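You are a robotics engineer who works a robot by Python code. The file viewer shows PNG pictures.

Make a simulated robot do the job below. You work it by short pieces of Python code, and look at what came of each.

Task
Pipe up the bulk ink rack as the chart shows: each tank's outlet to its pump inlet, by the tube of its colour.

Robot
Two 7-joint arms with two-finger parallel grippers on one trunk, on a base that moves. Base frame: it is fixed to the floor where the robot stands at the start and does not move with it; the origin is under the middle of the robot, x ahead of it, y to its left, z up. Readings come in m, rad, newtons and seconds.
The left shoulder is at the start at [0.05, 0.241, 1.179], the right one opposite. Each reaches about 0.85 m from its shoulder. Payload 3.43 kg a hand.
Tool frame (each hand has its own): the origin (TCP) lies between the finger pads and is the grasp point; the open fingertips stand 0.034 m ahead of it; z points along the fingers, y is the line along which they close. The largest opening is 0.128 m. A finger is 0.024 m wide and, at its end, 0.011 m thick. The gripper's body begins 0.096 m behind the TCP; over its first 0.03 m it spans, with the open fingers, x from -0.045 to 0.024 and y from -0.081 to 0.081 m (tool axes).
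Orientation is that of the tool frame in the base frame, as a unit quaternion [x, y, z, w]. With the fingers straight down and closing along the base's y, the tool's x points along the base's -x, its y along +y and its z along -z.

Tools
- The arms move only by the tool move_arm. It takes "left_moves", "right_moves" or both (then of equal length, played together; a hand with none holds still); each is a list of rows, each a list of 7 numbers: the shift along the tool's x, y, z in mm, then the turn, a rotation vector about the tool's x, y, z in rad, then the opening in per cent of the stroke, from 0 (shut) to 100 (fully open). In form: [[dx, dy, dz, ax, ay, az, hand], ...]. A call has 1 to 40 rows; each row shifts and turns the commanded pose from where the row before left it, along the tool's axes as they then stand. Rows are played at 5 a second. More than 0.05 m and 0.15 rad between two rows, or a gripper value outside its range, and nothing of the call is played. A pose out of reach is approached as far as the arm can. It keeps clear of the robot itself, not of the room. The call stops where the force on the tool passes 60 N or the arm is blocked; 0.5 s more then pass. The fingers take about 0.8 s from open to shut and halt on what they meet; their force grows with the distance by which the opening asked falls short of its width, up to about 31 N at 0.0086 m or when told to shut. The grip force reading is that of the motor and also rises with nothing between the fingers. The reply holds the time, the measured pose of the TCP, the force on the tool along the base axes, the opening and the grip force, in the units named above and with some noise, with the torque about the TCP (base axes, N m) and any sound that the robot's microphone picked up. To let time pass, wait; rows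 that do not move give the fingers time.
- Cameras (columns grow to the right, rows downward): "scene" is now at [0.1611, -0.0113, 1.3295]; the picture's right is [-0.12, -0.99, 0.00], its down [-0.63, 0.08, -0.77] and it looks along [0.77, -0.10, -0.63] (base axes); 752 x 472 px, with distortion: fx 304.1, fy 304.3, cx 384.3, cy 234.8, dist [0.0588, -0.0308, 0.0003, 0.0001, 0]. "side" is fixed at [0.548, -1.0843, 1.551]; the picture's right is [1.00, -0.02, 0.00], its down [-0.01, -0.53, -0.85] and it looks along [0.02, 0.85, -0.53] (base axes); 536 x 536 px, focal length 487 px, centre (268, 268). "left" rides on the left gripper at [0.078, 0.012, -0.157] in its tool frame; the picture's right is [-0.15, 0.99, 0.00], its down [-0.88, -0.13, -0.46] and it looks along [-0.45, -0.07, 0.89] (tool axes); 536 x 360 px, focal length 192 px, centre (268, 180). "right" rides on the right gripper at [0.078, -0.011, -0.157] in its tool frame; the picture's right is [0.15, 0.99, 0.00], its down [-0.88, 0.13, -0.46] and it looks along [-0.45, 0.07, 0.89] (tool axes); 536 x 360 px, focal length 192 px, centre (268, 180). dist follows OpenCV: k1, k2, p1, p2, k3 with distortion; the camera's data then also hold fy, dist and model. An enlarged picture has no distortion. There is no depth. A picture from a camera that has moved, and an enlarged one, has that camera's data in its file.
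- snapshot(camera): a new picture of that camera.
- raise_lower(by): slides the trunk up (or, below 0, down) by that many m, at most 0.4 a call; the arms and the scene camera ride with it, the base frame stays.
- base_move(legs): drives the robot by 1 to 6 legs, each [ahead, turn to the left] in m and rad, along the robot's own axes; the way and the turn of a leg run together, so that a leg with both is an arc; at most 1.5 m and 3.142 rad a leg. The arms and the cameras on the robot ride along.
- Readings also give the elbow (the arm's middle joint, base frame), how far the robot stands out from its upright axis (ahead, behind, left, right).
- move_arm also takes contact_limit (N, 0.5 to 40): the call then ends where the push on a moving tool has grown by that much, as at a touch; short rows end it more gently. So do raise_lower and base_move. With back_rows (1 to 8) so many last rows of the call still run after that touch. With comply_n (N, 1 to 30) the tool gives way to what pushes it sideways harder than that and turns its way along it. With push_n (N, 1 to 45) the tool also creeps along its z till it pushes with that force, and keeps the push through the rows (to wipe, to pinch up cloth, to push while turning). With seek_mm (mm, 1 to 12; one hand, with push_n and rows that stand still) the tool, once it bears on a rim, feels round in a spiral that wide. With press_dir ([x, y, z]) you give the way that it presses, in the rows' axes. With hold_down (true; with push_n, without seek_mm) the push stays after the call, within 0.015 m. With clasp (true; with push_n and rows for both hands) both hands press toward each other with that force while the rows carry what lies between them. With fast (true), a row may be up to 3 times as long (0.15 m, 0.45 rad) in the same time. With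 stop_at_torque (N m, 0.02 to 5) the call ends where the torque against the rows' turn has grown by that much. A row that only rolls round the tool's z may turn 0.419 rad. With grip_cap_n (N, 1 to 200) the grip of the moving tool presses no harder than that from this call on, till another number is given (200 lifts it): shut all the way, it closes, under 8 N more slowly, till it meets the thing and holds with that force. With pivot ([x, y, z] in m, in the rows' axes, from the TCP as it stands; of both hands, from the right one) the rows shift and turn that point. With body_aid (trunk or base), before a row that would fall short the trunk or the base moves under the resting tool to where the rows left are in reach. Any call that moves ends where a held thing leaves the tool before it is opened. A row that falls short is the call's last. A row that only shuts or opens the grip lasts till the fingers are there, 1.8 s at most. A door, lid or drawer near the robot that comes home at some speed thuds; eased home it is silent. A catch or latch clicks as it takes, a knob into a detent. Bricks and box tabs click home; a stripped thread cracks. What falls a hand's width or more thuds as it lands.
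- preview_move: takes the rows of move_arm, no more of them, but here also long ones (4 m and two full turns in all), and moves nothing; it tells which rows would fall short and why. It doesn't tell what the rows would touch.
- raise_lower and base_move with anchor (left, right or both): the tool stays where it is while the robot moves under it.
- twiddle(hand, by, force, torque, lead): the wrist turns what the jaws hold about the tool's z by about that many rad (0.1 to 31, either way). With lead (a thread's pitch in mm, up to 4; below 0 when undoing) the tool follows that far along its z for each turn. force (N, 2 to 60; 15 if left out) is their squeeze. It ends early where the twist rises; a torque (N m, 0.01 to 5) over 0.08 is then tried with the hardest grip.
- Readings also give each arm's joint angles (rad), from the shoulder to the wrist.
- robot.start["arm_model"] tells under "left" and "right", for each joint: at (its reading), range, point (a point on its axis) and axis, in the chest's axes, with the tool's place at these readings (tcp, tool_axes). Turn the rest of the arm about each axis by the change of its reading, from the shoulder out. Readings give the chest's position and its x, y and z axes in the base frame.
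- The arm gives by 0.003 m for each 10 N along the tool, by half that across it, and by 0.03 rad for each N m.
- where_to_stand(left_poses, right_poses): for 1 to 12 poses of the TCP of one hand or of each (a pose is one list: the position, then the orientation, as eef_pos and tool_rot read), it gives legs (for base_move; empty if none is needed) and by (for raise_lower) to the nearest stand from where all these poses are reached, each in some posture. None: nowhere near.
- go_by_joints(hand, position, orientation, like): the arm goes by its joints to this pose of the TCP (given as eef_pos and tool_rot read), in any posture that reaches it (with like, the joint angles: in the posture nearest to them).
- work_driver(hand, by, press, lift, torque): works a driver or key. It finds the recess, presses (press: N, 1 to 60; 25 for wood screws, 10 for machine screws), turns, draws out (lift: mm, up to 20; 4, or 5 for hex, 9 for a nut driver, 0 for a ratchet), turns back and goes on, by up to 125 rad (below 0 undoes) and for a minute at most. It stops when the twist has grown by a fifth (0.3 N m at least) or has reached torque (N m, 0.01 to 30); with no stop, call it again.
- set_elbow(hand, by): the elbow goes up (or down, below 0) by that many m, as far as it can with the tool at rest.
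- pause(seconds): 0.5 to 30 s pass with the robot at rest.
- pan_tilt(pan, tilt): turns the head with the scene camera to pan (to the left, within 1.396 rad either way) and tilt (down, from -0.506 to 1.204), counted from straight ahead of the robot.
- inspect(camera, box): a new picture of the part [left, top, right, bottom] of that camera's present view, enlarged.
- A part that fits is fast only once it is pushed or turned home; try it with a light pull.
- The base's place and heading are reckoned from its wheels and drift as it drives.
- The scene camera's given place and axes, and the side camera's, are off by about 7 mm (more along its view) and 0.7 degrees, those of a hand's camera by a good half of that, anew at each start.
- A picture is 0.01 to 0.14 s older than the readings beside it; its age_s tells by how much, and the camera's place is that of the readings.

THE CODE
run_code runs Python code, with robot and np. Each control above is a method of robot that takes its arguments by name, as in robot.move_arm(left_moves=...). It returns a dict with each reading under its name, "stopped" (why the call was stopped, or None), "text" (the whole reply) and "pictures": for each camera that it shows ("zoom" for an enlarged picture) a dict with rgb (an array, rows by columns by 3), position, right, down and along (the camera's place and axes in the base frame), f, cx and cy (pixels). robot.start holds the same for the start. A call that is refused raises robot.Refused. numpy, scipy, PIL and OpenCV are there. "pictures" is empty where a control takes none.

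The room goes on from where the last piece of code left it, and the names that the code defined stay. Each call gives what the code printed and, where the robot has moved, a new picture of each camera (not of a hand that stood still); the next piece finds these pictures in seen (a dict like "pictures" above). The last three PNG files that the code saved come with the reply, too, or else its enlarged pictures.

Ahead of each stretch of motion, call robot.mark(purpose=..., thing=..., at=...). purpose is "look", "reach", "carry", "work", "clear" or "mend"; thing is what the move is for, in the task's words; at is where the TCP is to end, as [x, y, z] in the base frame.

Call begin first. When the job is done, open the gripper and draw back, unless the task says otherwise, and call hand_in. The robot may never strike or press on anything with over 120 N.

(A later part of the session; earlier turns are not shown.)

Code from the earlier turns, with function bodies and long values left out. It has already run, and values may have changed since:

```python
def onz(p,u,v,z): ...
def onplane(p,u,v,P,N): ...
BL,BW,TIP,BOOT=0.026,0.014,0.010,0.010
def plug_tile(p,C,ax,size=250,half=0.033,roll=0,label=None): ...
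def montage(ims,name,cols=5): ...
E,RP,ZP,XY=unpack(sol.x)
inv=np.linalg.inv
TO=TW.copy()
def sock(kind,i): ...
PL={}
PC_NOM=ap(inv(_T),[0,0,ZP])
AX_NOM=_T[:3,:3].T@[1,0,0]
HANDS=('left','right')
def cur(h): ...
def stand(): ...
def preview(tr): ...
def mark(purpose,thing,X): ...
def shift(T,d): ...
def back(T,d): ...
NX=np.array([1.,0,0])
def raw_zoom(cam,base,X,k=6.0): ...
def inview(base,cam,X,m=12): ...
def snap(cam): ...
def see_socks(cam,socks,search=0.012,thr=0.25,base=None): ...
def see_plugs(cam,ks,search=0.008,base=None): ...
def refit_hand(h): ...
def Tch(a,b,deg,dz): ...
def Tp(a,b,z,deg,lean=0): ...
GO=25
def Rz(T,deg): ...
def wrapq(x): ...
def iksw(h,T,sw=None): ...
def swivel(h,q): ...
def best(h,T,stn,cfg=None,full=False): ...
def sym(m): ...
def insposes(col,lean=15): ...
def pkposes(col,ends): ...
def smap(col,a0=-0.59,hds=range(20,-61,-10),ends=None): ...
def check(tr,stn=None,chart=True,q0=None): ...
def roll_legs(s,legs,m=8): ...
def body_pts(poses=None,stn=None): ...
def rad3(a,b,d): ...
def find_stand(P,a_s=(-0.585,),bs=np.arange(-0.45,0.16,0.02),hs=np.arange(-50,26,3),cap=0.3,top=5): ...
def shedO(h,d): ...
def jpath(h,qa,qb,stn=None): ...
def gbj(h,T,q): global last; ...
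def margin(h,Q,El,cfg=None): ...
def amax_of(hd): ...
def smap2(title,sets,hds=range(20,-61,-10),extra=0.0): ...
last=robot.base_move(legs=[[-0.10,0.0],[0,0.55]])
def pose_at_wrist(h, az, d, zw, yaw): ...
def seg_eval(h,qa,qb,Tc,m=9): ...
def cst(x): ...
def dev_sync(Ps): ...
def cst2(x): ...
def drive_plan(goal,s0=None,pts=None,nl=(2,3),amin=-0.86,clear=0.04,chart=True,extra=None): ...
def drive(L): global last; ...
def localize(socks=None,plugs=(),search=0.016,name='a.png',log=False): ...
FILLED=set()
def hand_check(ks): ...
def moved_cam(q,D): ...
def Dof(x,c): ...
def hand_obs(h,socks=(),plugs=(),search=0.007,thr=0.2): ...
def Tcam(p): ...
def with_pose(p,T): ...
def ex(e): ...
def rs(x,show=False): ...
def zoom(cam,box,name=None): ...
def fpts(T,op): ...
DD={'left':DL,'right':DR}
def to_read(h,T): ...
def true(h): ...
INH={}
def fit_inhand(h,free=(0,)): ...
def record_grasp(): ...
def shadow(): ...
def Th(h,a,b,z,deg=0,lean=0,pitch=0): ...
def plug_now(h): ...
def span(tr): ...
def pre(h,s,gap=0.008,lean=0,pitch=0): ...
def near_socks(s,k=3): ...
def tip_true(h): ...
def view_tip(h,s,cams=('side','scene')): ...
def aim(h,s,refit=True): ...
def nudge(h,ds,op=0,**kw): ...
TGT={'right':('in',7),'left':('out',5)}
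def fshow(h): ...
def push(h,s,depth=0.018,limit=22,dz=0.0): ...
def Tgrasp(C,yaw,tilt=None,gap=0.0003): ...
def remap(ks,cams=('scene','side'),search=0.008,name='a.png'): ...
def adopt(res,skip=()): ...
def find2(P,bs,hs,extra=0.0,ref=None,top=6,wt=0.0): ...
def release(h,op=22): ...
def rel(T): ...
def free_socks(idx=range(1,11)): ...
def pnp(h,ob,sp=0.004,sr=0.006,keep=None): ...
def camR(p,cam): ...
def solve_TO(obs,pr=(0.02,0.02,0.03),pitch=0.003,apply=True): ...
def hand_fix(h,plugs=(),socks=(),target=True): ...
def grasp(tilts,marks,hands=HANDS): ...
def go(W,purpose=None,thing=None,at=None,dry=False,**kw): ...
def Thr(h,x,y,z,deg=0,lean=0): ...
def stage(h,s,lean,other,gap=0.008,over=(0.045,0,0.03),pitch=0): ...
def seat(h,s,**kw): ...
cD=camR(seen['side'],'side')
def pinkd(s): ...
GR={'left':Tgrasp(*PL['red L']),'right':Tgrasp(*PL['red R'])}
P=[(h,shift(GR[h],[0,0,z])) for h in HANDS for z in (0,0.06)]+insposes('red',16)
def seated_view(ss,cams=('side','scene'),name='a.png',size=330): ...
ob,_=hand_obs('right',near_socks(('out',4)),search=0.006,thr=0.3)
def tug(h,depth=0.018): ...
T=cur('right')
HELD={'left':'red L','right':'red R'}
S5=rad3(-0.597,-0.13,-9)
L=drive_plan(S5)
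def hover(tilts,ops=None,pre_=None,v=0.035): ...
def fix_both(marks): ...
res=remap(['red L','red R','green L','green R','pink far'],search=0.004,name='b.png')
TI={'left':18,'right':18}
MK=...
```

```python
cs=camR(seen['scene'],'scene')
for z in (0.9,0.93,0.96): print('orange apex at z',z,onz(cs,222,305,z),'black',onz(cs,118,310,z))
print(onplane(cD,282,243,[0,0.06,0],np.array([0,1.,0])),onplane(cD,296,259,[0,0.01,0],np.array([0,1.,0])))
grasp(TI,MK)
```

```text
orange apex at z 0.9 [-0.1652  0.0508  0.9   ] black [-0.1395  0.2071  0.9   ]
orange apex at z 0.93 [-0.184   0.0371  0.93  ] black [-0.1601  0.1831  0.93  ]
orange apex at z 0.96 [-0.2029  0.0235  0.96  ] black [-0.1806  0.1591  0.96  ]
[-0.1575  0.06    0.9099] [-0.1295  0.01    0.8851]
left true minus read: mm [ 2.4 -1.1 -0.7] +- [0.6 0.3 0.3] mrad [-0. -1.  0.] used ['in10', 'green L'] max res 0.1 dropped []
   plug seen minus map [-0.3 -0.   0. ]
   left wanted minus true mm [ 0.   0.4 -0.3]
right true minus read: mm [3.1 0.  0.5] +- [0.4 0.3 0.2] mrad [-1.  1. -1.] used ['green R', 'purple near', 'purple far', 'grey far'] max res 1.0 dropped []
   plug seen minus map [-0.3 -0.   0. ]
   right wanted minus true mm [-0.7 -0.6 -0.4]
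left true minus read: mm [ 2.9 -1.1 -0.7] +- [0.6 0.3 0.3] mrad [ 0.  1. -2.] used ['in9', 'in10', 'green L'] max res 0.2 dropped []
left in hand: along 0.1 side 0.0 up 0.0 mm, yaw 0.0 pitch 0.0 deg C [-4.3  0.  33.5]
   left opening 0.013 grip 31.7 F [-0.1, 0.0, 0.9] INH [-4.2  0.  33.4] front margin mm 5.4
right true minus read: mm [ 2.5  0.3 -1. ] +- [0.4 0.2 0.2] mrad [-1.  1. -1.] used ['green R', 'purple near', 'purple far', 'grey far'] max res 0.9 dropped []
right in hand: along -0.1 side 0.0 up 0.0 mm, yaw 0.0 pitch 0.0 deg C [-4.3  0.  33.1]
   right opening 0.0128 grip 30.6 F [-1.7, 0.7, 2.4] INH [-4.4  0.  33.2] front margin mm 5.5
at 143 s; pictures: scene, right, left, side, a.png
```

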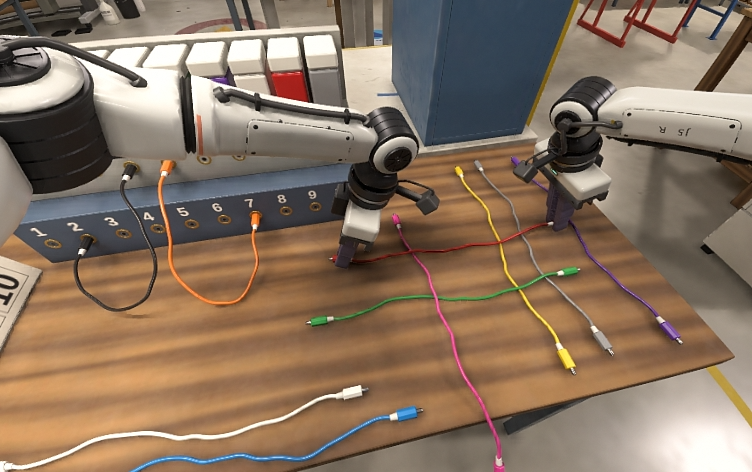

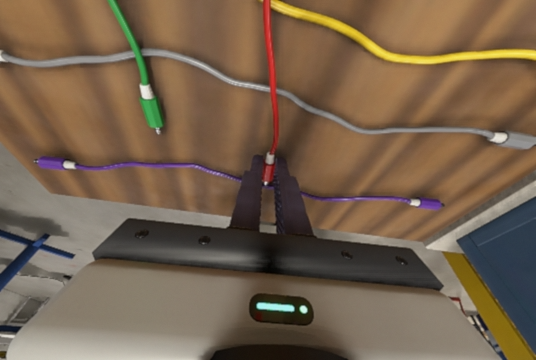

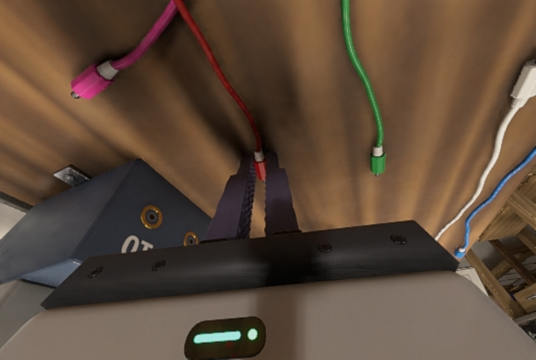

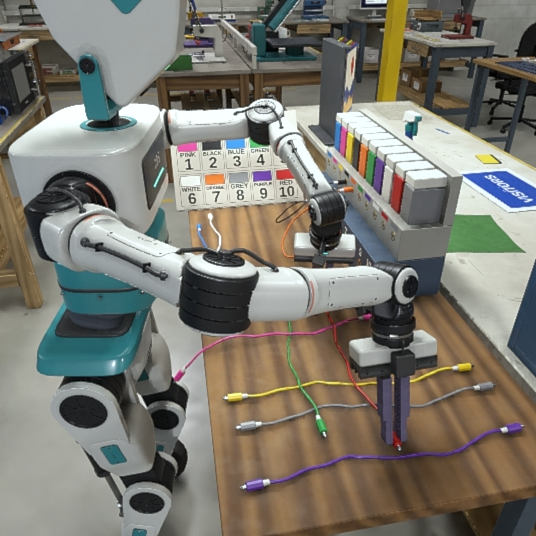

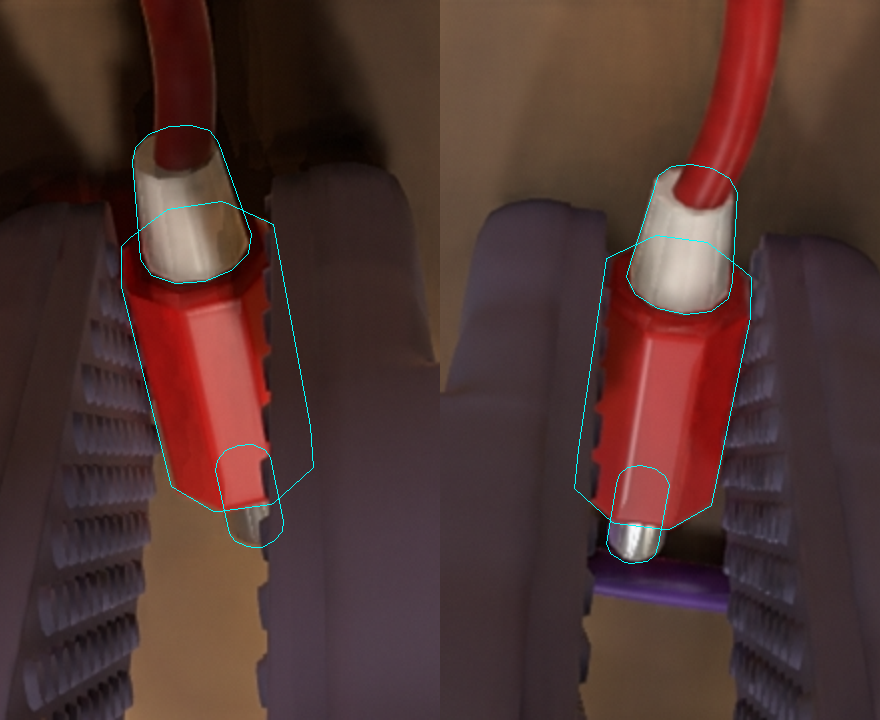

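```python
def label(s): return 'inlet %d'%s[1] if s[0]=='in' else 'its tank outlet'
s=('in',10)
W={'left':[(shift(cur('left'),[0,-0.004,0.06]),0),(Th('left',-0.115,-0.09,1.02,45,-3),0),(Th('left',-0.085,0.02,1.06,8,-12),0),(Th('left',-0.06,0.02,1.05,0,-14),0)],
   'right':[(shift(cur('right'),[0,0.012,0.06]),0),(Th('right',-0.12,-0.44,1.02,-52,3),0),(shift(pre('right',s,0.06,12),[0,-0.045,0.06]),0),(pre('right',s,0.008,12),0)]}
go(W,'carry','red tube plug to inlet 10',W['right'][-1][0][:3,3],v=0.036); aim('right',s,False)
```

```text
left 20 rows; margin 0.29 at 0, end 0.43; jump 0.18 q [ 2.23  1.02 -2.13  1.97  1.73 -1.1   1.09] sw 105 {}
right 20 rows; margin 0.42 at 20, end 0.42; jump 0.12 q [ 1.66  0.15 -1.85  1.36 -1.62  1.   -2.02] sw 105 {'base': (0.028, 20, 154)}
arm-arm 0.070 at 7
boot to boot max 0.404 at 0, end 0.226
preview 20 rows: every row is in reach
t 147.8 stopped: None stand [-0.6003 -0.13   -9.5027] chest z 1.2294
  left [-0.0746  0.0269  1.0807] F [0.9068 0.5547 0.2   ] M [ 0.0296 -0.0051 -0.02  ] open 0.013 grip 31.0 q [ 1.93  1.08 -1.79  1.98  1.6  -1.24  1.11] elbow [-0.314  0.334  1.283]
  right [-0.0423 -0.1754  0.9563] F [ 0.6533 -0.9237 -1.2   ] M [-0.0214 -0.0065  0.    ] open 0.0128 grip 31.1 q [ 1.54  0.18 -1.71  1.34 -1.74  1.08 -2.05] elbow [-0.292 -0.463  1.221]
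right true minus read: mm [ 1.8 -1.1  0.3] +- [1.7 1.1 1.5] mrad [-1. -0.  0.] used ['in8', 'in9'] max res 0.2 dropped []
right tip minus socket mm [-3.2 -2.1 -1.3] axis [ 1.    -0.    -0.003]
at 148 s; pictures: scene, right, left, side, a.png
```

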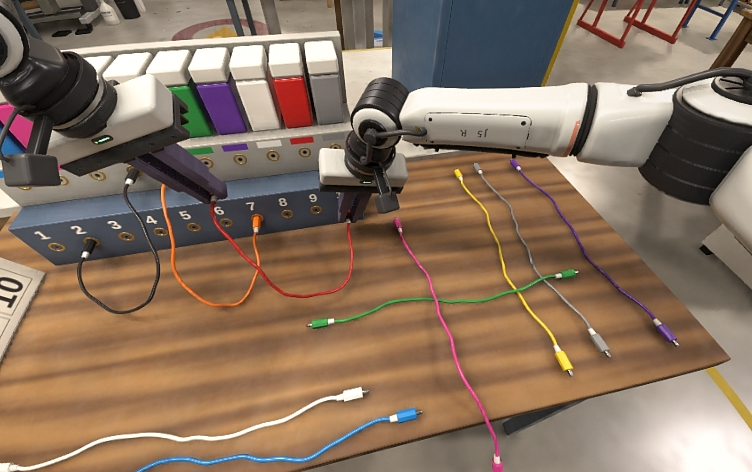

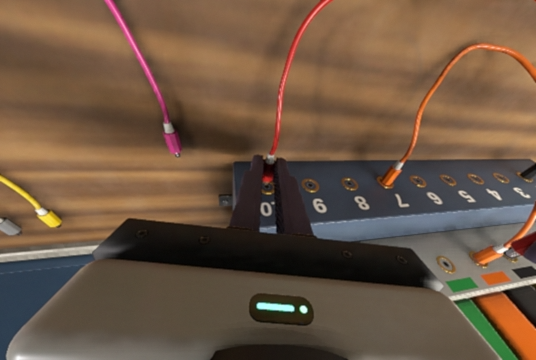

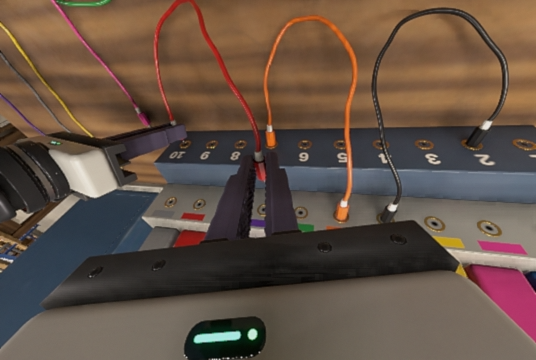

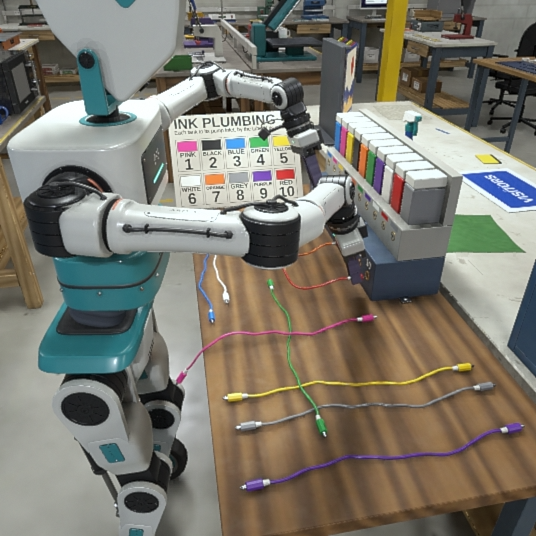

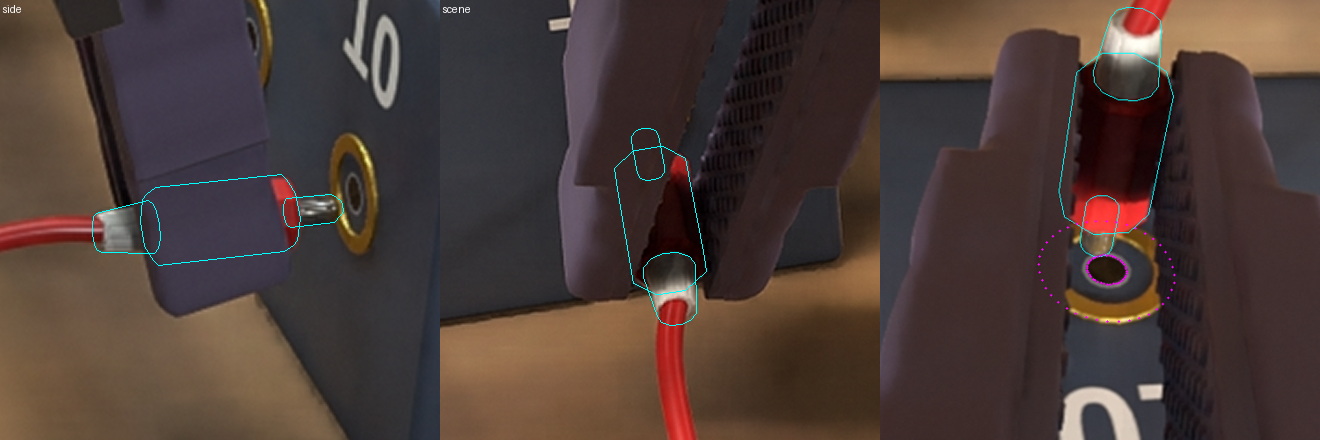

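```python
def near_socks(s,k=6): return [(kd,i) for kd in (('in',) if s[0]=='in' else ('out','in')) for i in range(max(1,s[1]-k),min(10,s[1]+k)+1) if (kd,i) not in FILLED and (kd,i)!=s]
def stage(h,s,lean,other,gap=0.011,over=(0.045,0,0.03),pitch=0):
    o='right' if h=='left' else 'left'; P1=shift(pre(h,s,gap+over[0],lean,pitch),[0,over[1],over[2]]); P2=pre(h,s,gap,lean,pitch)
    W={h:[(P1,0),(P2,0)]}
    if other is not None: W[o]=other
    go(W,'carry',HELD[h].split()[0]+' tube plug to '+label(s),P2[:3,3],v=0.032)
    return aim(h,s,False)
aim('right',('in',10),False); seat('right',('in',10),depth=0.0185); T=cur('right')
stage('left',('out',9),-10,[(shift(back(T,0.07),[0,-0.03,0]),22),(Tp(-0.17,-0.37,1.02,-55,0),GO)],over=(0.03,0.06,0.008))
```

```text
right true minus read: mm [ 1.9 -1.2  0.3] +- [1.4 0.7 1.2] mrad [-1. -0.  2.] used ['in4', 'in5', 'in6', 'in8', 'in9'] max res 0.2 dropped []
right tip minus socket mm [-3.  -2.1 -1.3] axis [ 1.     0.001 -0.003]
t 149.8 None F [-13.4  -4.3   2.6] tip [10.  -0.4  1. ] heard: snap
t 150.4 None F [ 4.8 -1.4 -2.8] tip [ 9.5 -0.6  0.7] heard: None
left 14 rows; margin 0.52 at 0, end 0.70; jump 0.11 q [ 1.73  0.55 -1.65  1.52  1.48 -1.3   1.19] sw 95 {'upper': (0.031, 14, 154), 'tanks': (0.042, 14, 154)}
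right 14 rows; margin 0.29 at 13, end 0.34; jump 0.15 q [ 1.82  0.56 -1.71  1.93 -1.64  1.66 -1.01] sw 100 {'base': (0.013, 0, 158)}
arm-arm 0.084 at 4
preview 14 rows: every row is in reach
t 154.7 stopped: None stand [-0.6003 -0.13   -9.5027] chest z 1.2311
  left [ 0.0009 -0.1062  1.0579] F [-0.3126 -0.0479 -0.8   ] M [-0.0262  0.0248 -0.02  ] open 0.013 grip 31.0 q [ 1.84  0.54 -1.81  1.52  1.59 -1.2   1.19] elbow [-0.222  0.192  1.298]
  right [-0.1786 -0.3579  1.0477] F [ 0.8025 -0.6449 -0.4   ] M [-0.018   0.0132 -0.01  ] open 0.0315 grip 0.0 q [ 1.87  0.55 -1.77  1.93 -1.62  1.61 -0.99] elbow [-0.354 -0.565  1.309]
left true minus read: mm [ 3.5 -0.2 -0.6] +- [0.6 0.3 0.4] mrad [-1.  1.  2.] used ['out6', 'out7', 'out8', 'in5', 'in6', 'in8', 'in9'] max res 0.2 dropped []
left tip minus socket mm [-8.4  0.2 -1.1] axis [ 1.     0.005 -0.004]
at 155 s; pictures: scene, right, left, side, a.png
```

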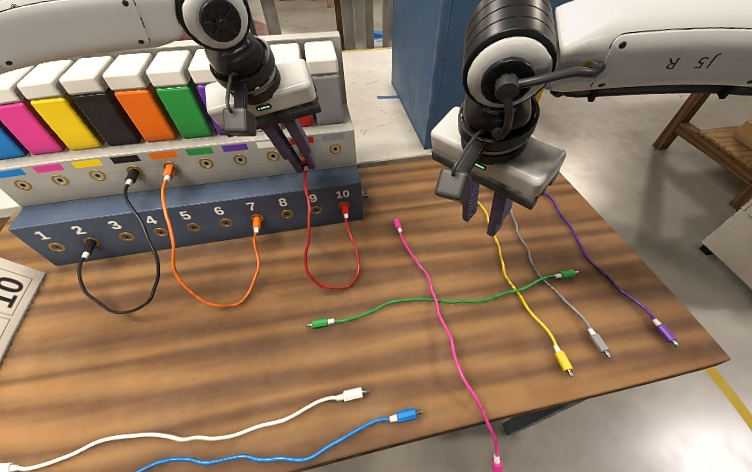

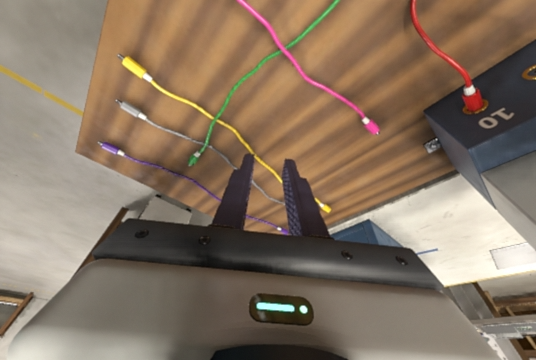

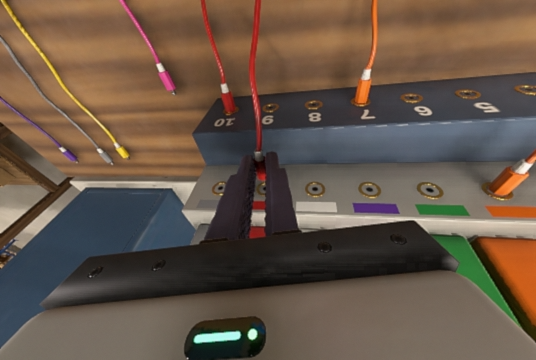

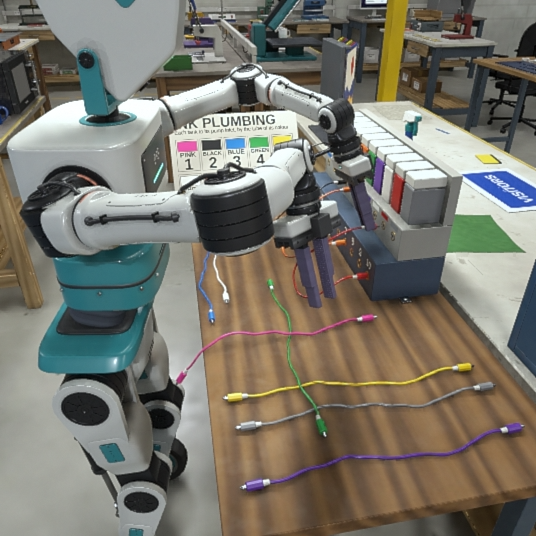

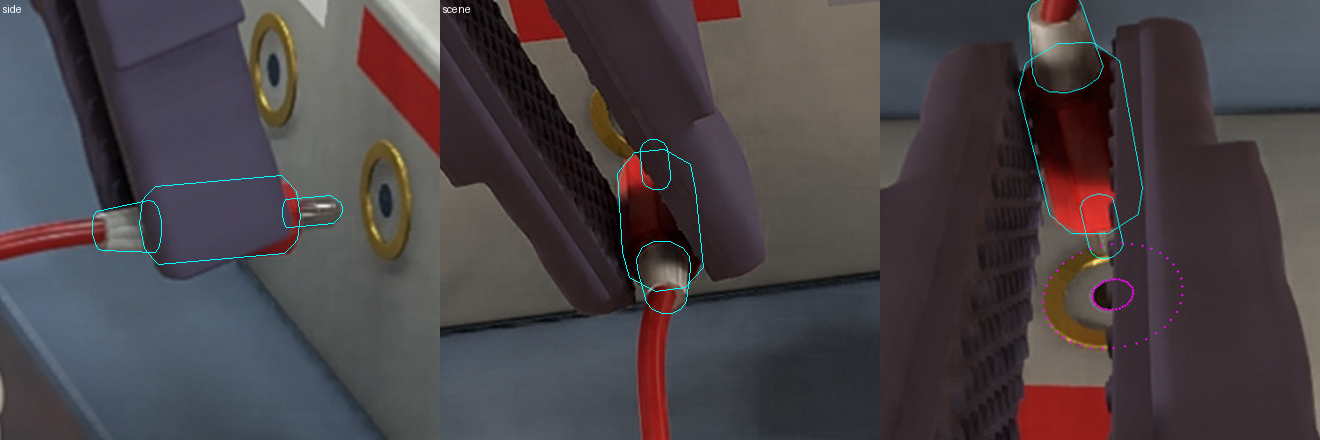

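```python
seat('left',('out',9),depth=0.0185)
for k in('red L','red R'): PL.pop(k,None)
res=remap(['pink far','green L','green R'],search=0.012,name='b.png'); 
INH['left']=(PC_NOM+[-0.001,0,0],AX_NOM)
P=[('left',Tgrasp(*PL['pink far'])),('left',Th('left',0.07,-0.31,0.99,0)),('right',Tgrasp([-0.35,-0.31,ZP],np.pi)),('right',Tgrasp([-0.37,-0.31,ZP],np.pi+0.2))]
R=find2(P,np.arange(-0.26,-0.08,0.015),range(-40,-12,3),top=12)
```

```text
t 156.9 None F [-16.7   5.1   2.5] tip [11.6 -0.1  0.4] heard: snap
t 157.6 None F [2.  2.3 0.7] tip [10.1  0.2 -0.1] heard: None
pink far [('scene', [-3.3, -1.4], np.float64(1.5)), ('side', [-3.3, -2.1], np.float64(-0.7))]
green L [('scene', [0.0, 0.0], np.float64(-0.0)), ('side', [0.3, -0.3], np.float64(-0.6))]
green R [('scene', [-0.2, -0.2], np.float64(-0.3)), ('side', [0.2, -0.1], np.float64(0.0))]
[(0.4, -0.59, -0.245, -13), (0.4, -0.596, -0.23, -16), (0.4, -0.602, -0.215, -19), (0.4, -0.607, -0.2, -22), (0.39, -0.59, -0.26, -13), (0.39, -0.596, -0.245, -16), (0.38, -0.602, -0.23, -19), (0.38, -0.612, -0.185, -25), (0.36, -0.59, -0.23, -13), (0.36, -0.607, -0.215, -22), (0.36, -0.617, -0.17, -28), (0.35, -0.596, -0.215, -16)]
at 158 s; pictures: scene, left, side, b.png
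```

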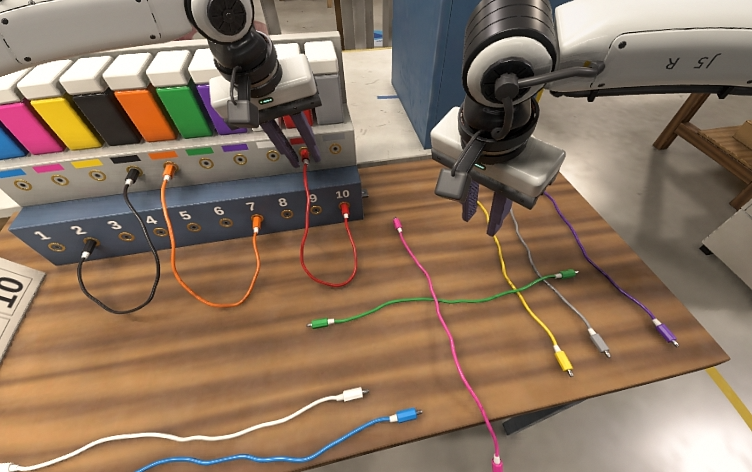

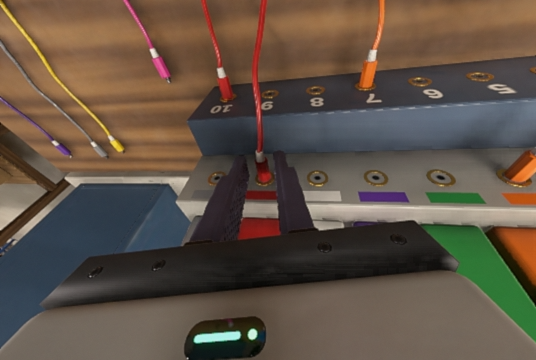

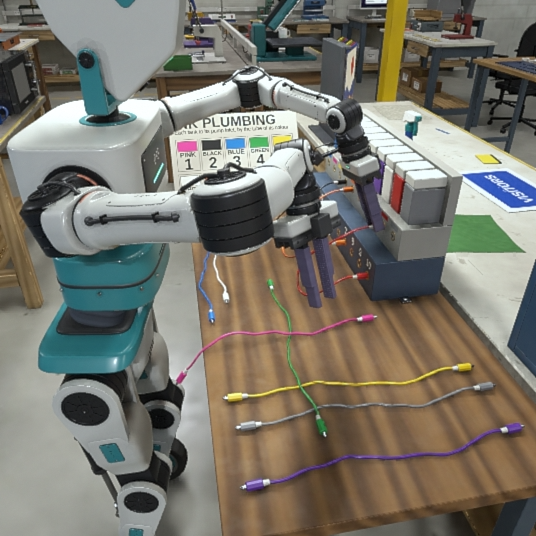

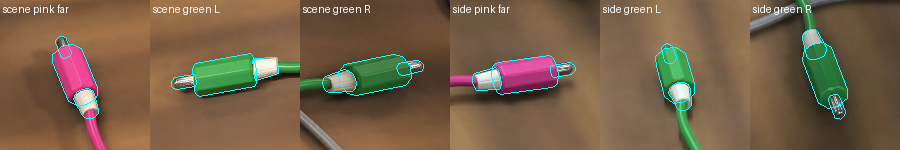

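```python
adopt(res); HELD={'left':'pink far','right':'pink near'}
for s_ in [(-0.622,-0.14,-32),(-0.62,-0.15,-30),(-0.624,-0.125,-34)]: print(s_,[round(best(h,T,rad3(*s_)),2) for h,T in P])
S6=rad3(-0.621,-0.148,-30.5); T=cur('left'); GR['left']=Tgrasp(*PL['pink far'])
go({'left':[(back(T,0.06),22),(rel(Tp(0.50,0.19,1.09,25)),GO)],'right':[(rel(Tp(0.40,-0.18,1.02,-75)),GO),(rel(Tp(0.32,-0.12,1.0,-120)),GO)]},'reach','pink tube',GR['left'][:3,3],v=0.04)
L=drive_plan(S6); print(min(pinkd(s) for s in roll_legs(stand(),L)))
if drive(L):
    localize(free_socks(range(5,11)),['white R','blue R','yellow near','green L','yellow far'],name=None)
    go({'left':[(shift(GR['left'],[-0.01,-0.005,0.08]),GO),(shift(GR['left'],[0,0,0.025]),GO)]},v=0.035)
    MK={'left':(['yellow far','grey far','purple far'],[('in',8),('in',9),('out',10)])}
    montage(hand_fix('left',MK['left'][0]+['pink far'],MK['left'][1])[:1],'a.png')
```

```text
(-0.622, -0.14, -32) [np.float64(0.67), np.float64(0.37), np.float64(0.36), np.float64(0.35)]
(-0.62, -0.15, -30) [np.float64(0.67), np.float64(0.37), np.float64(0.38), np.float64(0.36)]
(-0.624, -0.125, -34) [np.float64(0.66), np.float64(0.36), np.float64(0.35), np.float64(0.34)]
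left 12 rows; margin 0.39 at 12, end 0.39; jump 0.09 q [ 1.98  0.68 -1.71  1.86  1.59 -1.61  1.58] sw 100 {'base': (0.049, 0, 182), 'upper': (0.013, 0, 158), 'tanks': (0.024, 0, 158)}
right 12 rows; margin 0.29 at 6, end 0.41; jump 0.15 q [ 1.92  0.37 -1.85  1.97 -1.18  1.59  0.46] sw 110 {}
arm-arm 0.083 at 12
preview 12 rows: every row is in reach
t 161.3 stopped: None stand [-0.6003 -0.13   -9.5027] chest z 1.2278
  left [-0.0879 -0.0271  1.1212] F [-0.5266 -0.1126  0.6   ] M [ 0.0082 -0.0115 -0.01  ] open 0.0314 grip 0.0 q [ 2.08  0.68 -1.82  1.86  1.66 -1.54  1.57] elbow [-0.26   0.238  1.348]
  right [-0.2965 -0.2921  1.0296] F [-0.1464  0.3295 -0.4   ] M [ 0.    0.   -0.01] open 0.0315 grip 0.0 q [ 1.85  0.38 -1.78  1.96 -1.21  1.66  0.48] elbow [-0.328 -0.52   1.305]
legs [[-0.137, -0.147], [0.123, -0.219]] cost 2.8 clear 0.124 a -0.73 -0.6 b -0.15 -0.1 hd [-30. -10.]
0.05774508188091286
t 163.8 stopped: None stand [ -0.623   -0.1496 -31.2178] chest z 1.2292
  left [-0.111  -0.2414  1.1211] F [-0.2759  0.7575 -0.3   ] M [ 0.0479  0.0425 -0.03  ] open 0.0314 grip 0.0 
  right [-0.4023 -0.4107  1.0286] F [ 0.1436 -0.9378 -0.2   ] M [ 0.0214  0.0065 -0.01  ] open 0.0315 grip 0.0 
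rack shift mm [-1.  -3.8] deg -0.16 pitch 0.0034 n 11 max res 0.5 dropped ['yellow near']
stand [ -0.6217  -0.1475 -31.0615]
left 8 rows; margin 0.46 at 0, end 0.66; jump 0.07 q [ 1.66  0.53 -1.9   1.57  1.33 -1.31  1.68] sw 105 {}
preview 8 rows: every row is in reach
t 165.7 stopped: None stand [ -0.6238  -0.1466 -31.1761] chest z 1.2317
  left [-0.0463 -0.2731  0.9395] F [ 0.0986 -0.0166 -0.5   ] M [-0.0411 -0.0032  0.    ] open 0.0314 grip 0.0 q [ 1.72  0.51 -2.01  1.57  1.38 -1.24  1.7 ] elbow [-0.15   0.002  1.266]
  right [-0.4    -0.4078  1.0288] F [0.5109 0.6237 0.5   ] M [-0.0099  0.0017 -0.03  ] open 0.0315 grip 0.1 q [ 1.85  0.38 -1.78  1.97 -1.22  1.65  0.49] elbow [-0.509 -0.61   1.308]
left true minus read: mm [ 1.2 -3.3  0.3] +- [0.3 0.3 0.5] mrad [-0.  2.  2.] used ['in8', 'in9', 'yellow far', 'grey far', 'purple far', 'pink far'] max res 1.1 dropped []
   pink far seen minus map mm [-0.5  0.1  0. ] deg 1.0
at 166 s; pictures: scene, right, left, side, a.png
```

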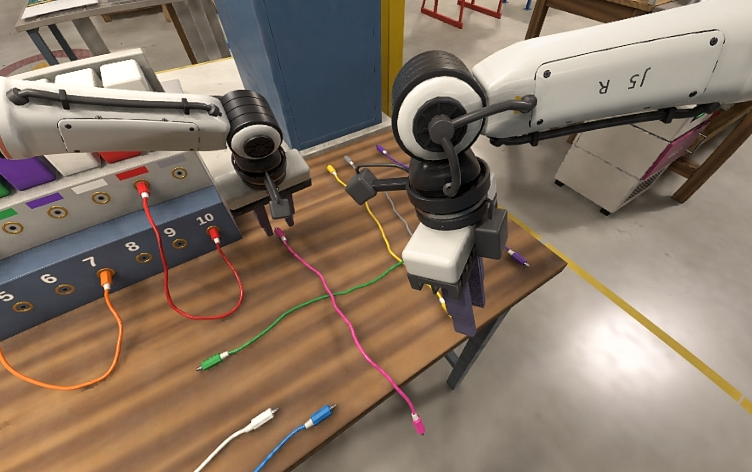

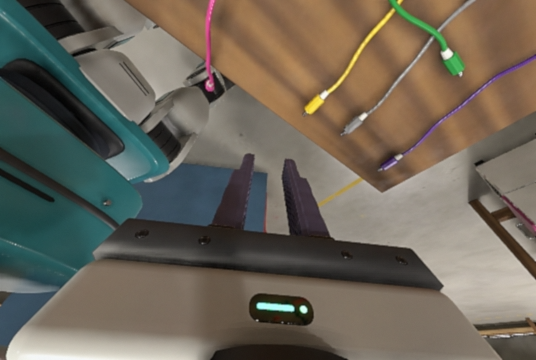

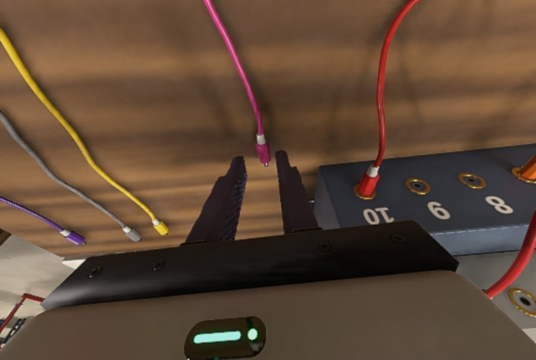

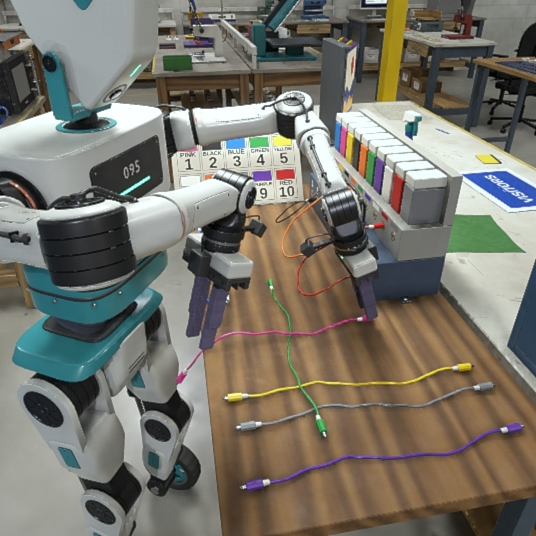

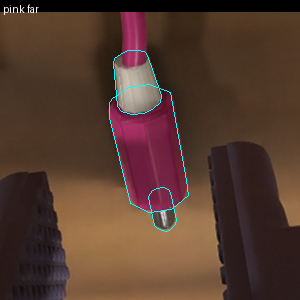

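```python
grasp({'left':18},MK,('left',))
go({'left':[(Th('left',-0.01,-0.29,0.94,2),0),(Th('left',0.085,-0.32,0.985,0),0)]},'carry','pink tube',v=0.018)
```

```text
left true minus read: mm [ 3.5 -1.8 -0. ] +- [0.3 0.8 0.6] mrad [-1. -0. -0.] used ['in8', 'in9', 'yellow far', 'grey far', 'purple far'] max res 2.0 dropped []
   plug seen minus map [-0.2  0.7  0. ]
   left wanted minus true mm [ 0.5 -0.7 -0.6]
left true minus read: mm [ 3.5 -1.9 -0.2] +- [0.3 0.8 0.6] mrad [-1. -0. -0.] used ['in8', 'in9', 'yellow far', 'grey far', 'purple far'] max res 2.7 dropped []
left in hand: along 0.2 side 0.0 up 0.0 mm, yaw 0.0 pitch 0.0 deg C [-4.5  0.  33.1]
   left opening 0.0125 grip 30.9 F [-0.9, -0.6, -0.4] INH [-4.4  0.  33. ] front margin mm 5.5
left 12 rows; margin 0.27 at 12, end 0.27; jump 0.11 q [ 1.73  0.27 -1.93  0.84  1.61 -1.29  1.12] sw 110 {}
preview 12 rows: every row is in reach
t 171.2 stopped: None stand [ -0.6238  -0.1466 -31.1761] chest z 1.2287
  left [ 0.073  -0.3195  1.0148] F [ 0.1806 -0.1319 -0.9   ] M [-0.0378  0.0165  0.01  ] open 0.0125 grip 31.1 q [ 1.71  0.27 -1.89  0.82  1.58 -1.31  1.12] elbow [-0.163 -0.068  1.266]
  right [-0.4001 -0.4078  1.0291] F [ 0.2792 -0.1485 -0.5   ] M [ 0.0065 -0.0214  0.02  ] open 0.0315 grip 0.1 q [ 1.85  0.38 -1.78  1.97 -1.22  1.66  0.49] elbow [-0.512 -0.609  1.31 ]
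at 171 s; pictures: scene, left, side, a.png
```

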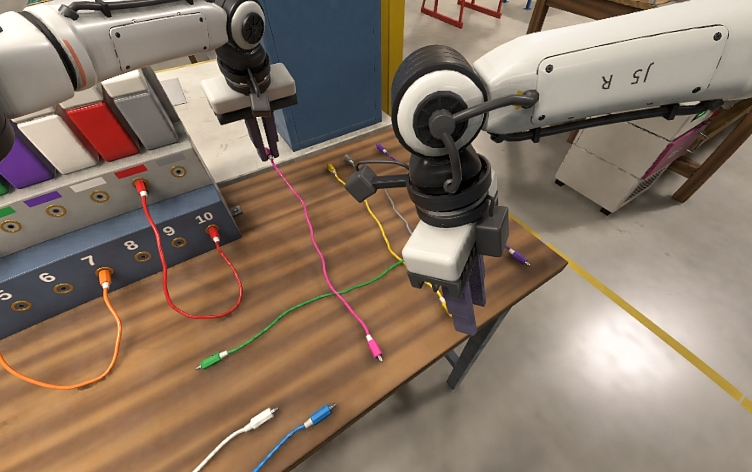

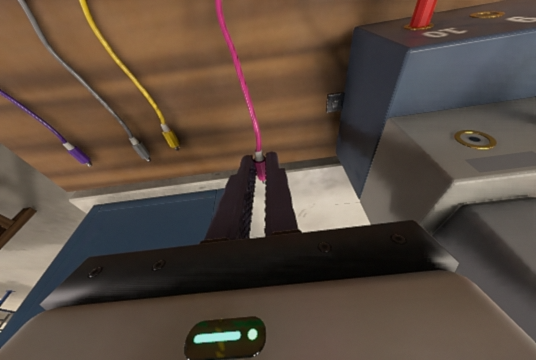

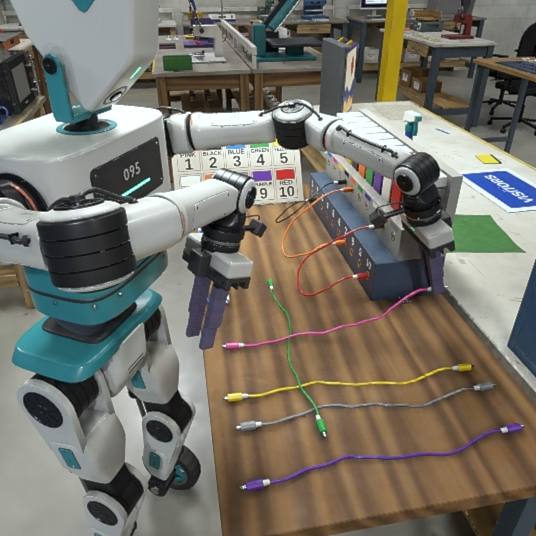

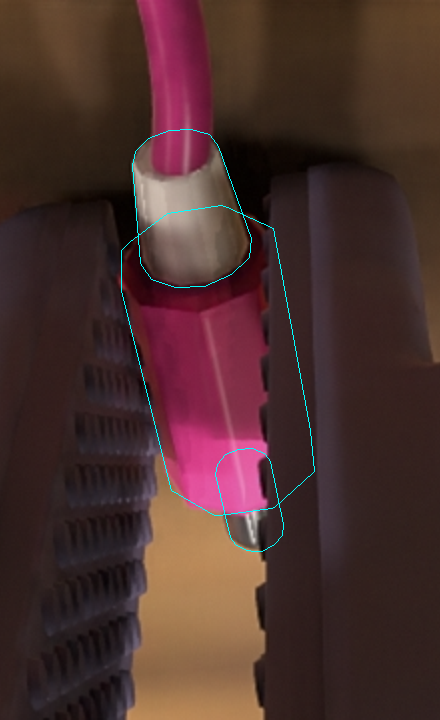

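```python
cD=camR(seen['side'],'side'); PL['pink near']=(onz(cD,233,346,ZP),np.pi); PL.pop('pink far')
res=remap(['pink near'],search=0.008); adopt(res)
ims=[]
for cam in('side','scene'):
    C,y=PL['pink near']; p=camR(raw_zoom(cam,snap(cam),C),cam); ims.append(plug_tile(p,C,[np.cos(y),np.sin(y),0],450))
montage(ims,'b.png'); GR['right']=Tgrasp(*PL['pink near']); print(PL['pink near'])
go({'right':[(Tp(-0.365,-0.37,0.975,-168),GO),(shift(GR['right'],[0,0,0.05]),GO),(shift(GR['right'],[0,0,0.025]),GO)]},'reach','pink tube',GR['right'][:3,3],v=0.035)
MK['right']=(['white R','blue R','yellow near','grey near','purple near'],[])
montage(hand_fix('right',MK['right'][0]+['pink near'])[:1],'a.png')
```

```text
pink near [('scene', [-1.4, 1.5], np.float64(-4.2)), ('side', [-1.1, 0.4], np.float64(-2.8))]
(array([-0.3392, -0.3087,  0.886 ]), np.float64(3.0799930845122945))
right 8 rows; margin 0.32 at 8, end 0.32; jump 0.11 q [ 1.65  0.05 -1.86  1.57 -1.22  1.46  0.96] sw 105 {}
preview 8 rows: every row is in reach
t 173.7 stopped: None stand [ -0.6238  -0.1466 -31.1761] chest z 1.2287
  left [ 0.0728 -0.3193  1.0147] F [ 0.7402  0.1794 -0.1   ] M [-0.0394  0.0067  0.04  ] open 0.0125 grip 30.9 q [ 1.72  0.27 -1.89  0.82  1.58 -1.31  1.12] elbow [-0.163 -0.068  1.266]
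  right [-0.3235 -0.3085  0.9429] F [ 0.1996  1.1833 -0.5   ] M [0.0033 0.0197 0.03  ] open 0.0315 grip 0.0 q [ 1.66  0.04 -1.86  1.56 -1.21  1.46  0.96] elbow [-0.437 -0.536  1.251]
right true minus read: mm [ 3.4 -2.6  0.4] +- [0.4 0.4 0.3] mrad [3. 0. 0.] used ['white R', 'blue R', 'yellow near', 'grey near', 'purple near', 'pink near'] max res 1.1 dropped []
   pink near seen minus map mm [ 0.4 -0.3  0. ] deg -1.0
at 174 s; pictures: scene, right, side, b.png, a.png
```

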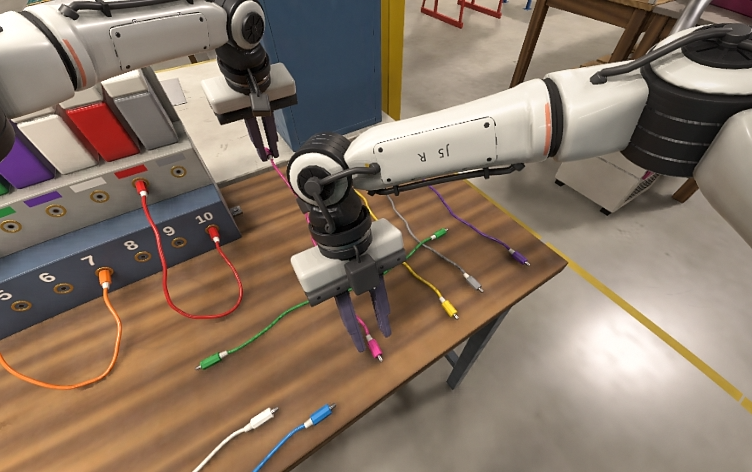

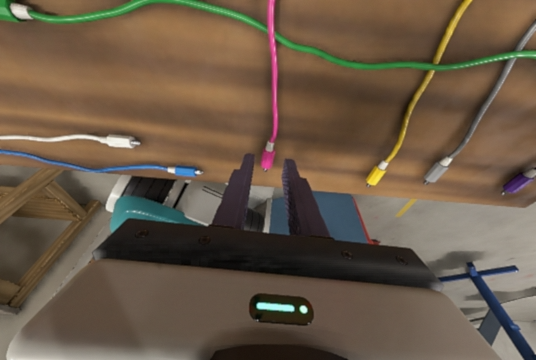

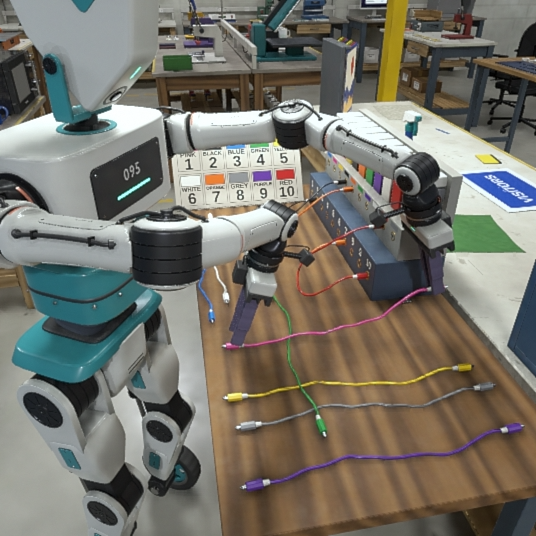

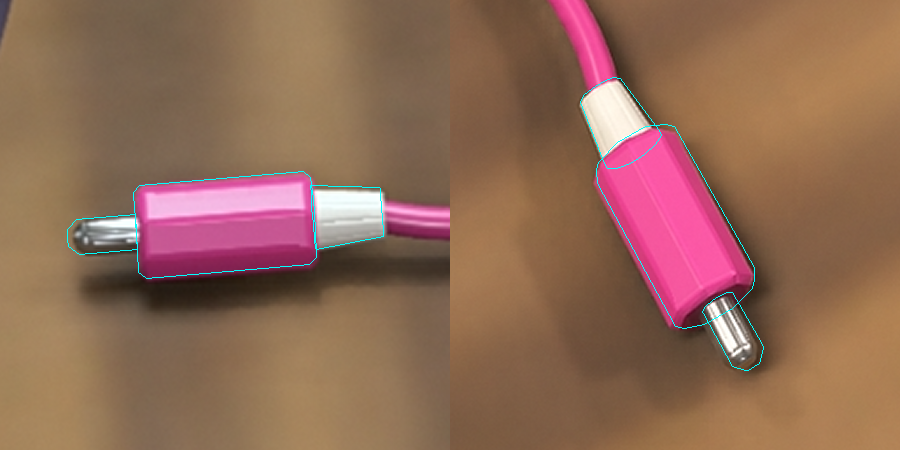

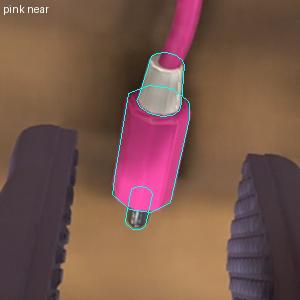

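```python
import inspect as _i
print(stand()); print(HELD); print(PL.keys()); print(MK)
print(rel(cur('left')).round(3)); print(rel(cur('right')).round(3))
from PIL import Image
for c in ['scene','side','right']:
    p=robot.snapshot(camera=c)['pictures'][c]; Image.fromarray(p['rgb']).save(f'{c}.png')
```

```text
[-0.6238 -0.1466 -0.5441]
{'left': 'pink far', 'right': 'pink near'}
dict_keys(['purple near', 'purple far', 'grey near', 'grey far', 'yellow near', 'yellow far', 'pink near', 'blue R', 'blue L', 'white R', 'white L', 'green L', 'green R'])
{'left': (['yellow far', 'grey far', 'purple far'], [('in', 8), ('in', 9), ('out', 10)]), 'right': (['white R', 'blue R', 'yellow near', 'grey near', 'purple near'], [])}
[[-0.814  0.515  0.268 -0.727]
 [ 0.489  0.857 -0.162 -0.458]
 [-0.313 -0.001 -0.95   1.015]
 [ 0.     0.     0.     1.   ]]
[[ 0.783 -0.566 -0.256 -1.06 ]
 [-0.538 -0.824  0.175 -0.243]
 [-0.311  0.001 -0.951  0.943]
 [ 0.     0.     0.     1.   ]]
at 174 s; pictures: scene.png, side.png, right.png
```

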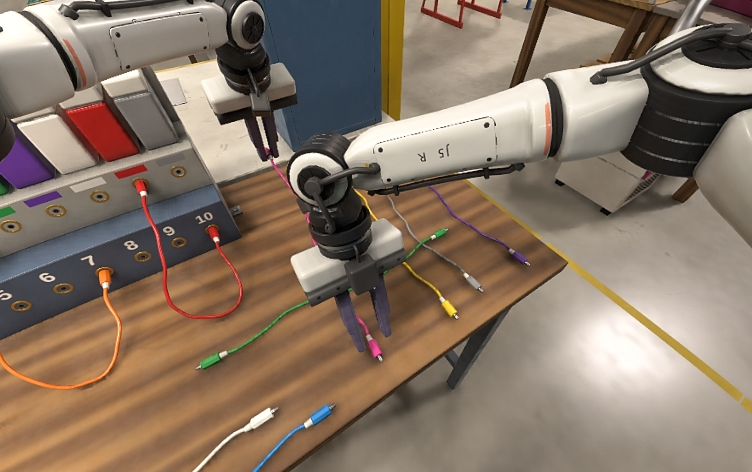

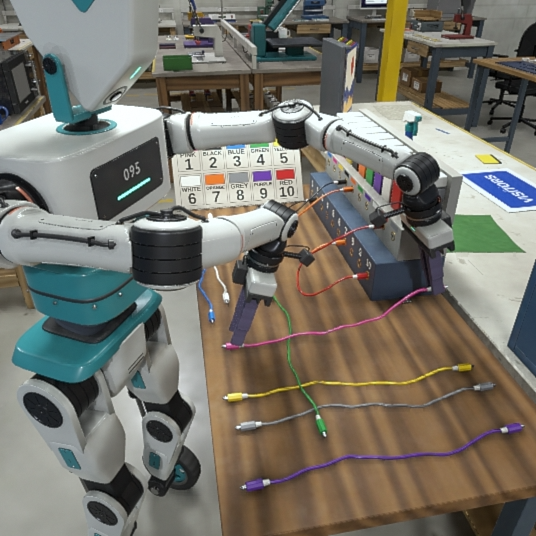

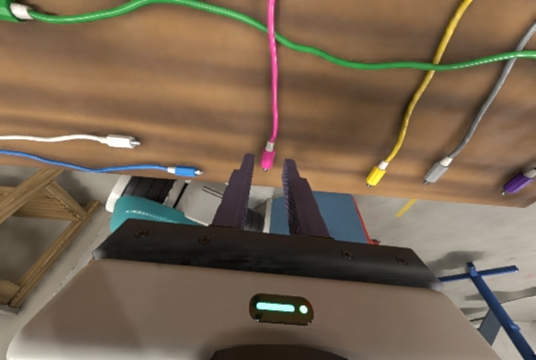

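```python
mark('reach','pink tube',Tgrasp(*PL['pink near'],tilt=np.radians(18))[:3,3])
grasp({'right':18},MK,('right',))
```

```text
descent stopped: stopped in row 5 (right hand): the force on the tool changed by as much as was asked; the commanded pose now lies on the row's line, as far along as the tool got
right true minus read: mm [ 3.7 -2.   0.5] +- [0.3 0.6 0.3] mrad [4. 1. 3.] used ['white R', 'blue R', 'yellow near', 'grey near'] max res 0.7 dropped []
   plug seen minus map [0.2 0.  0. ]
   right wanted minus true mm [-0.8  1.5 -0.8]
right true minus read: mm [ 4.2 -2.8 -0. ] +- [0.3 0.6 0.3] mrad [1. 1. 2.] used ['white R', 'blue R', 'yellow near', 'grey near'] max res 0.6 dropped []
right in hand: along -0.2 side 0.0 up 0.0 mm, yaw 0.0 pitch 0.0 deg C [-4.   0.  33.4]
   right opening 0.0128 grip 31.0 F [1.7, 0.4, 4.9] INH [-4.   0.  33.5] front margin mm 5.3
at 177 s; pictures: scene, right, side, a.png
```

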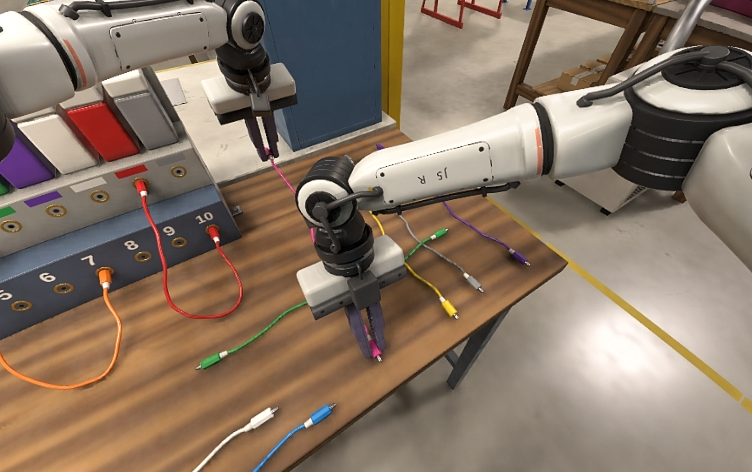

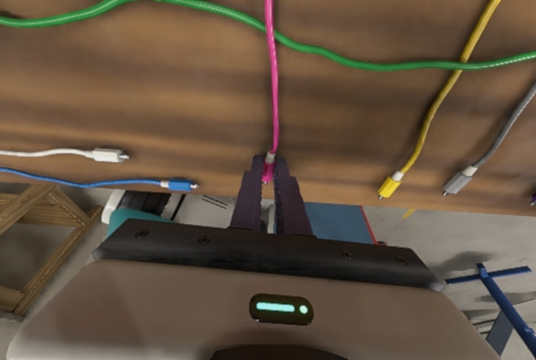

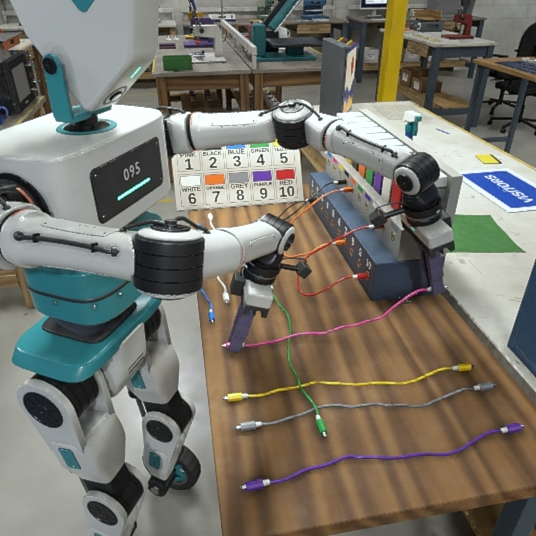

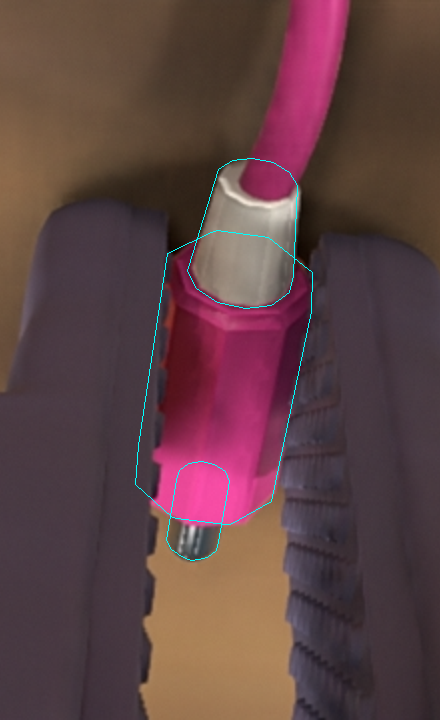

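```python
PL.pop('pink near',None)
print(plug_now('left').round(3),plug_now('right').round(3))
W={'left':[(Th('left',0.045,-0.335,1.02,0),0),(Th('left',-0.02,-0.33,1.05,-4),0),(Th('left',-0.07,-0.31,1.07,-10),0),(Thr('left',0.46,0.15,1.09,5,-8),0)],
   'right':[(shift(cur('right'),[0.0,-0.01,0.06]),0),(Th('right',-0.33,-0.415,1.01,-135),0),(Th('right',-0.30,-0.49,1.06,-85),0),(Thr('right',0.45,-0.09,1.09,-8,8),0)]}
tr=go(W,dry=True)
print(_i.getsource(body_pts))
find2(insposes('pink',6),np.arange(-0.05,0.16,0.03),[5,10,13,17,20,25])
```

```text
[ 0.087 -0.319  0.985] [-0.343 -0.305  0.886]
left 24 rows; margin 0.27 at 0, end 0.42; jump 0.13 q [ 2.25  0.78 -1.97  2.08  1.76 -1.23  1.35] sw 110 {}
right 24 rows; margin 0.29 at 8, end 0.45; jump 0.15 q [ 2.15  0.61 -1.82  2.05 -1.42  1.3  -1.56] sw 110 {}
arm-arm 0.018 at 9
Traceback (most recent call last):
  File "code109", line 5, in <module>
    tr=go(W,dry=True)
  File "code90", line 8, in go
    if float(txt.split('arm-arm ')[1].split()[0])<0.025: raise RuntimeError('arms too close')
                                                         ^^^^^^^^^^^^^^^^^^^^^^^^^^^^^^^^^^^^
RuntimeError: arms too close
at 177 s; pictures: none, as the robot has not moved
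```

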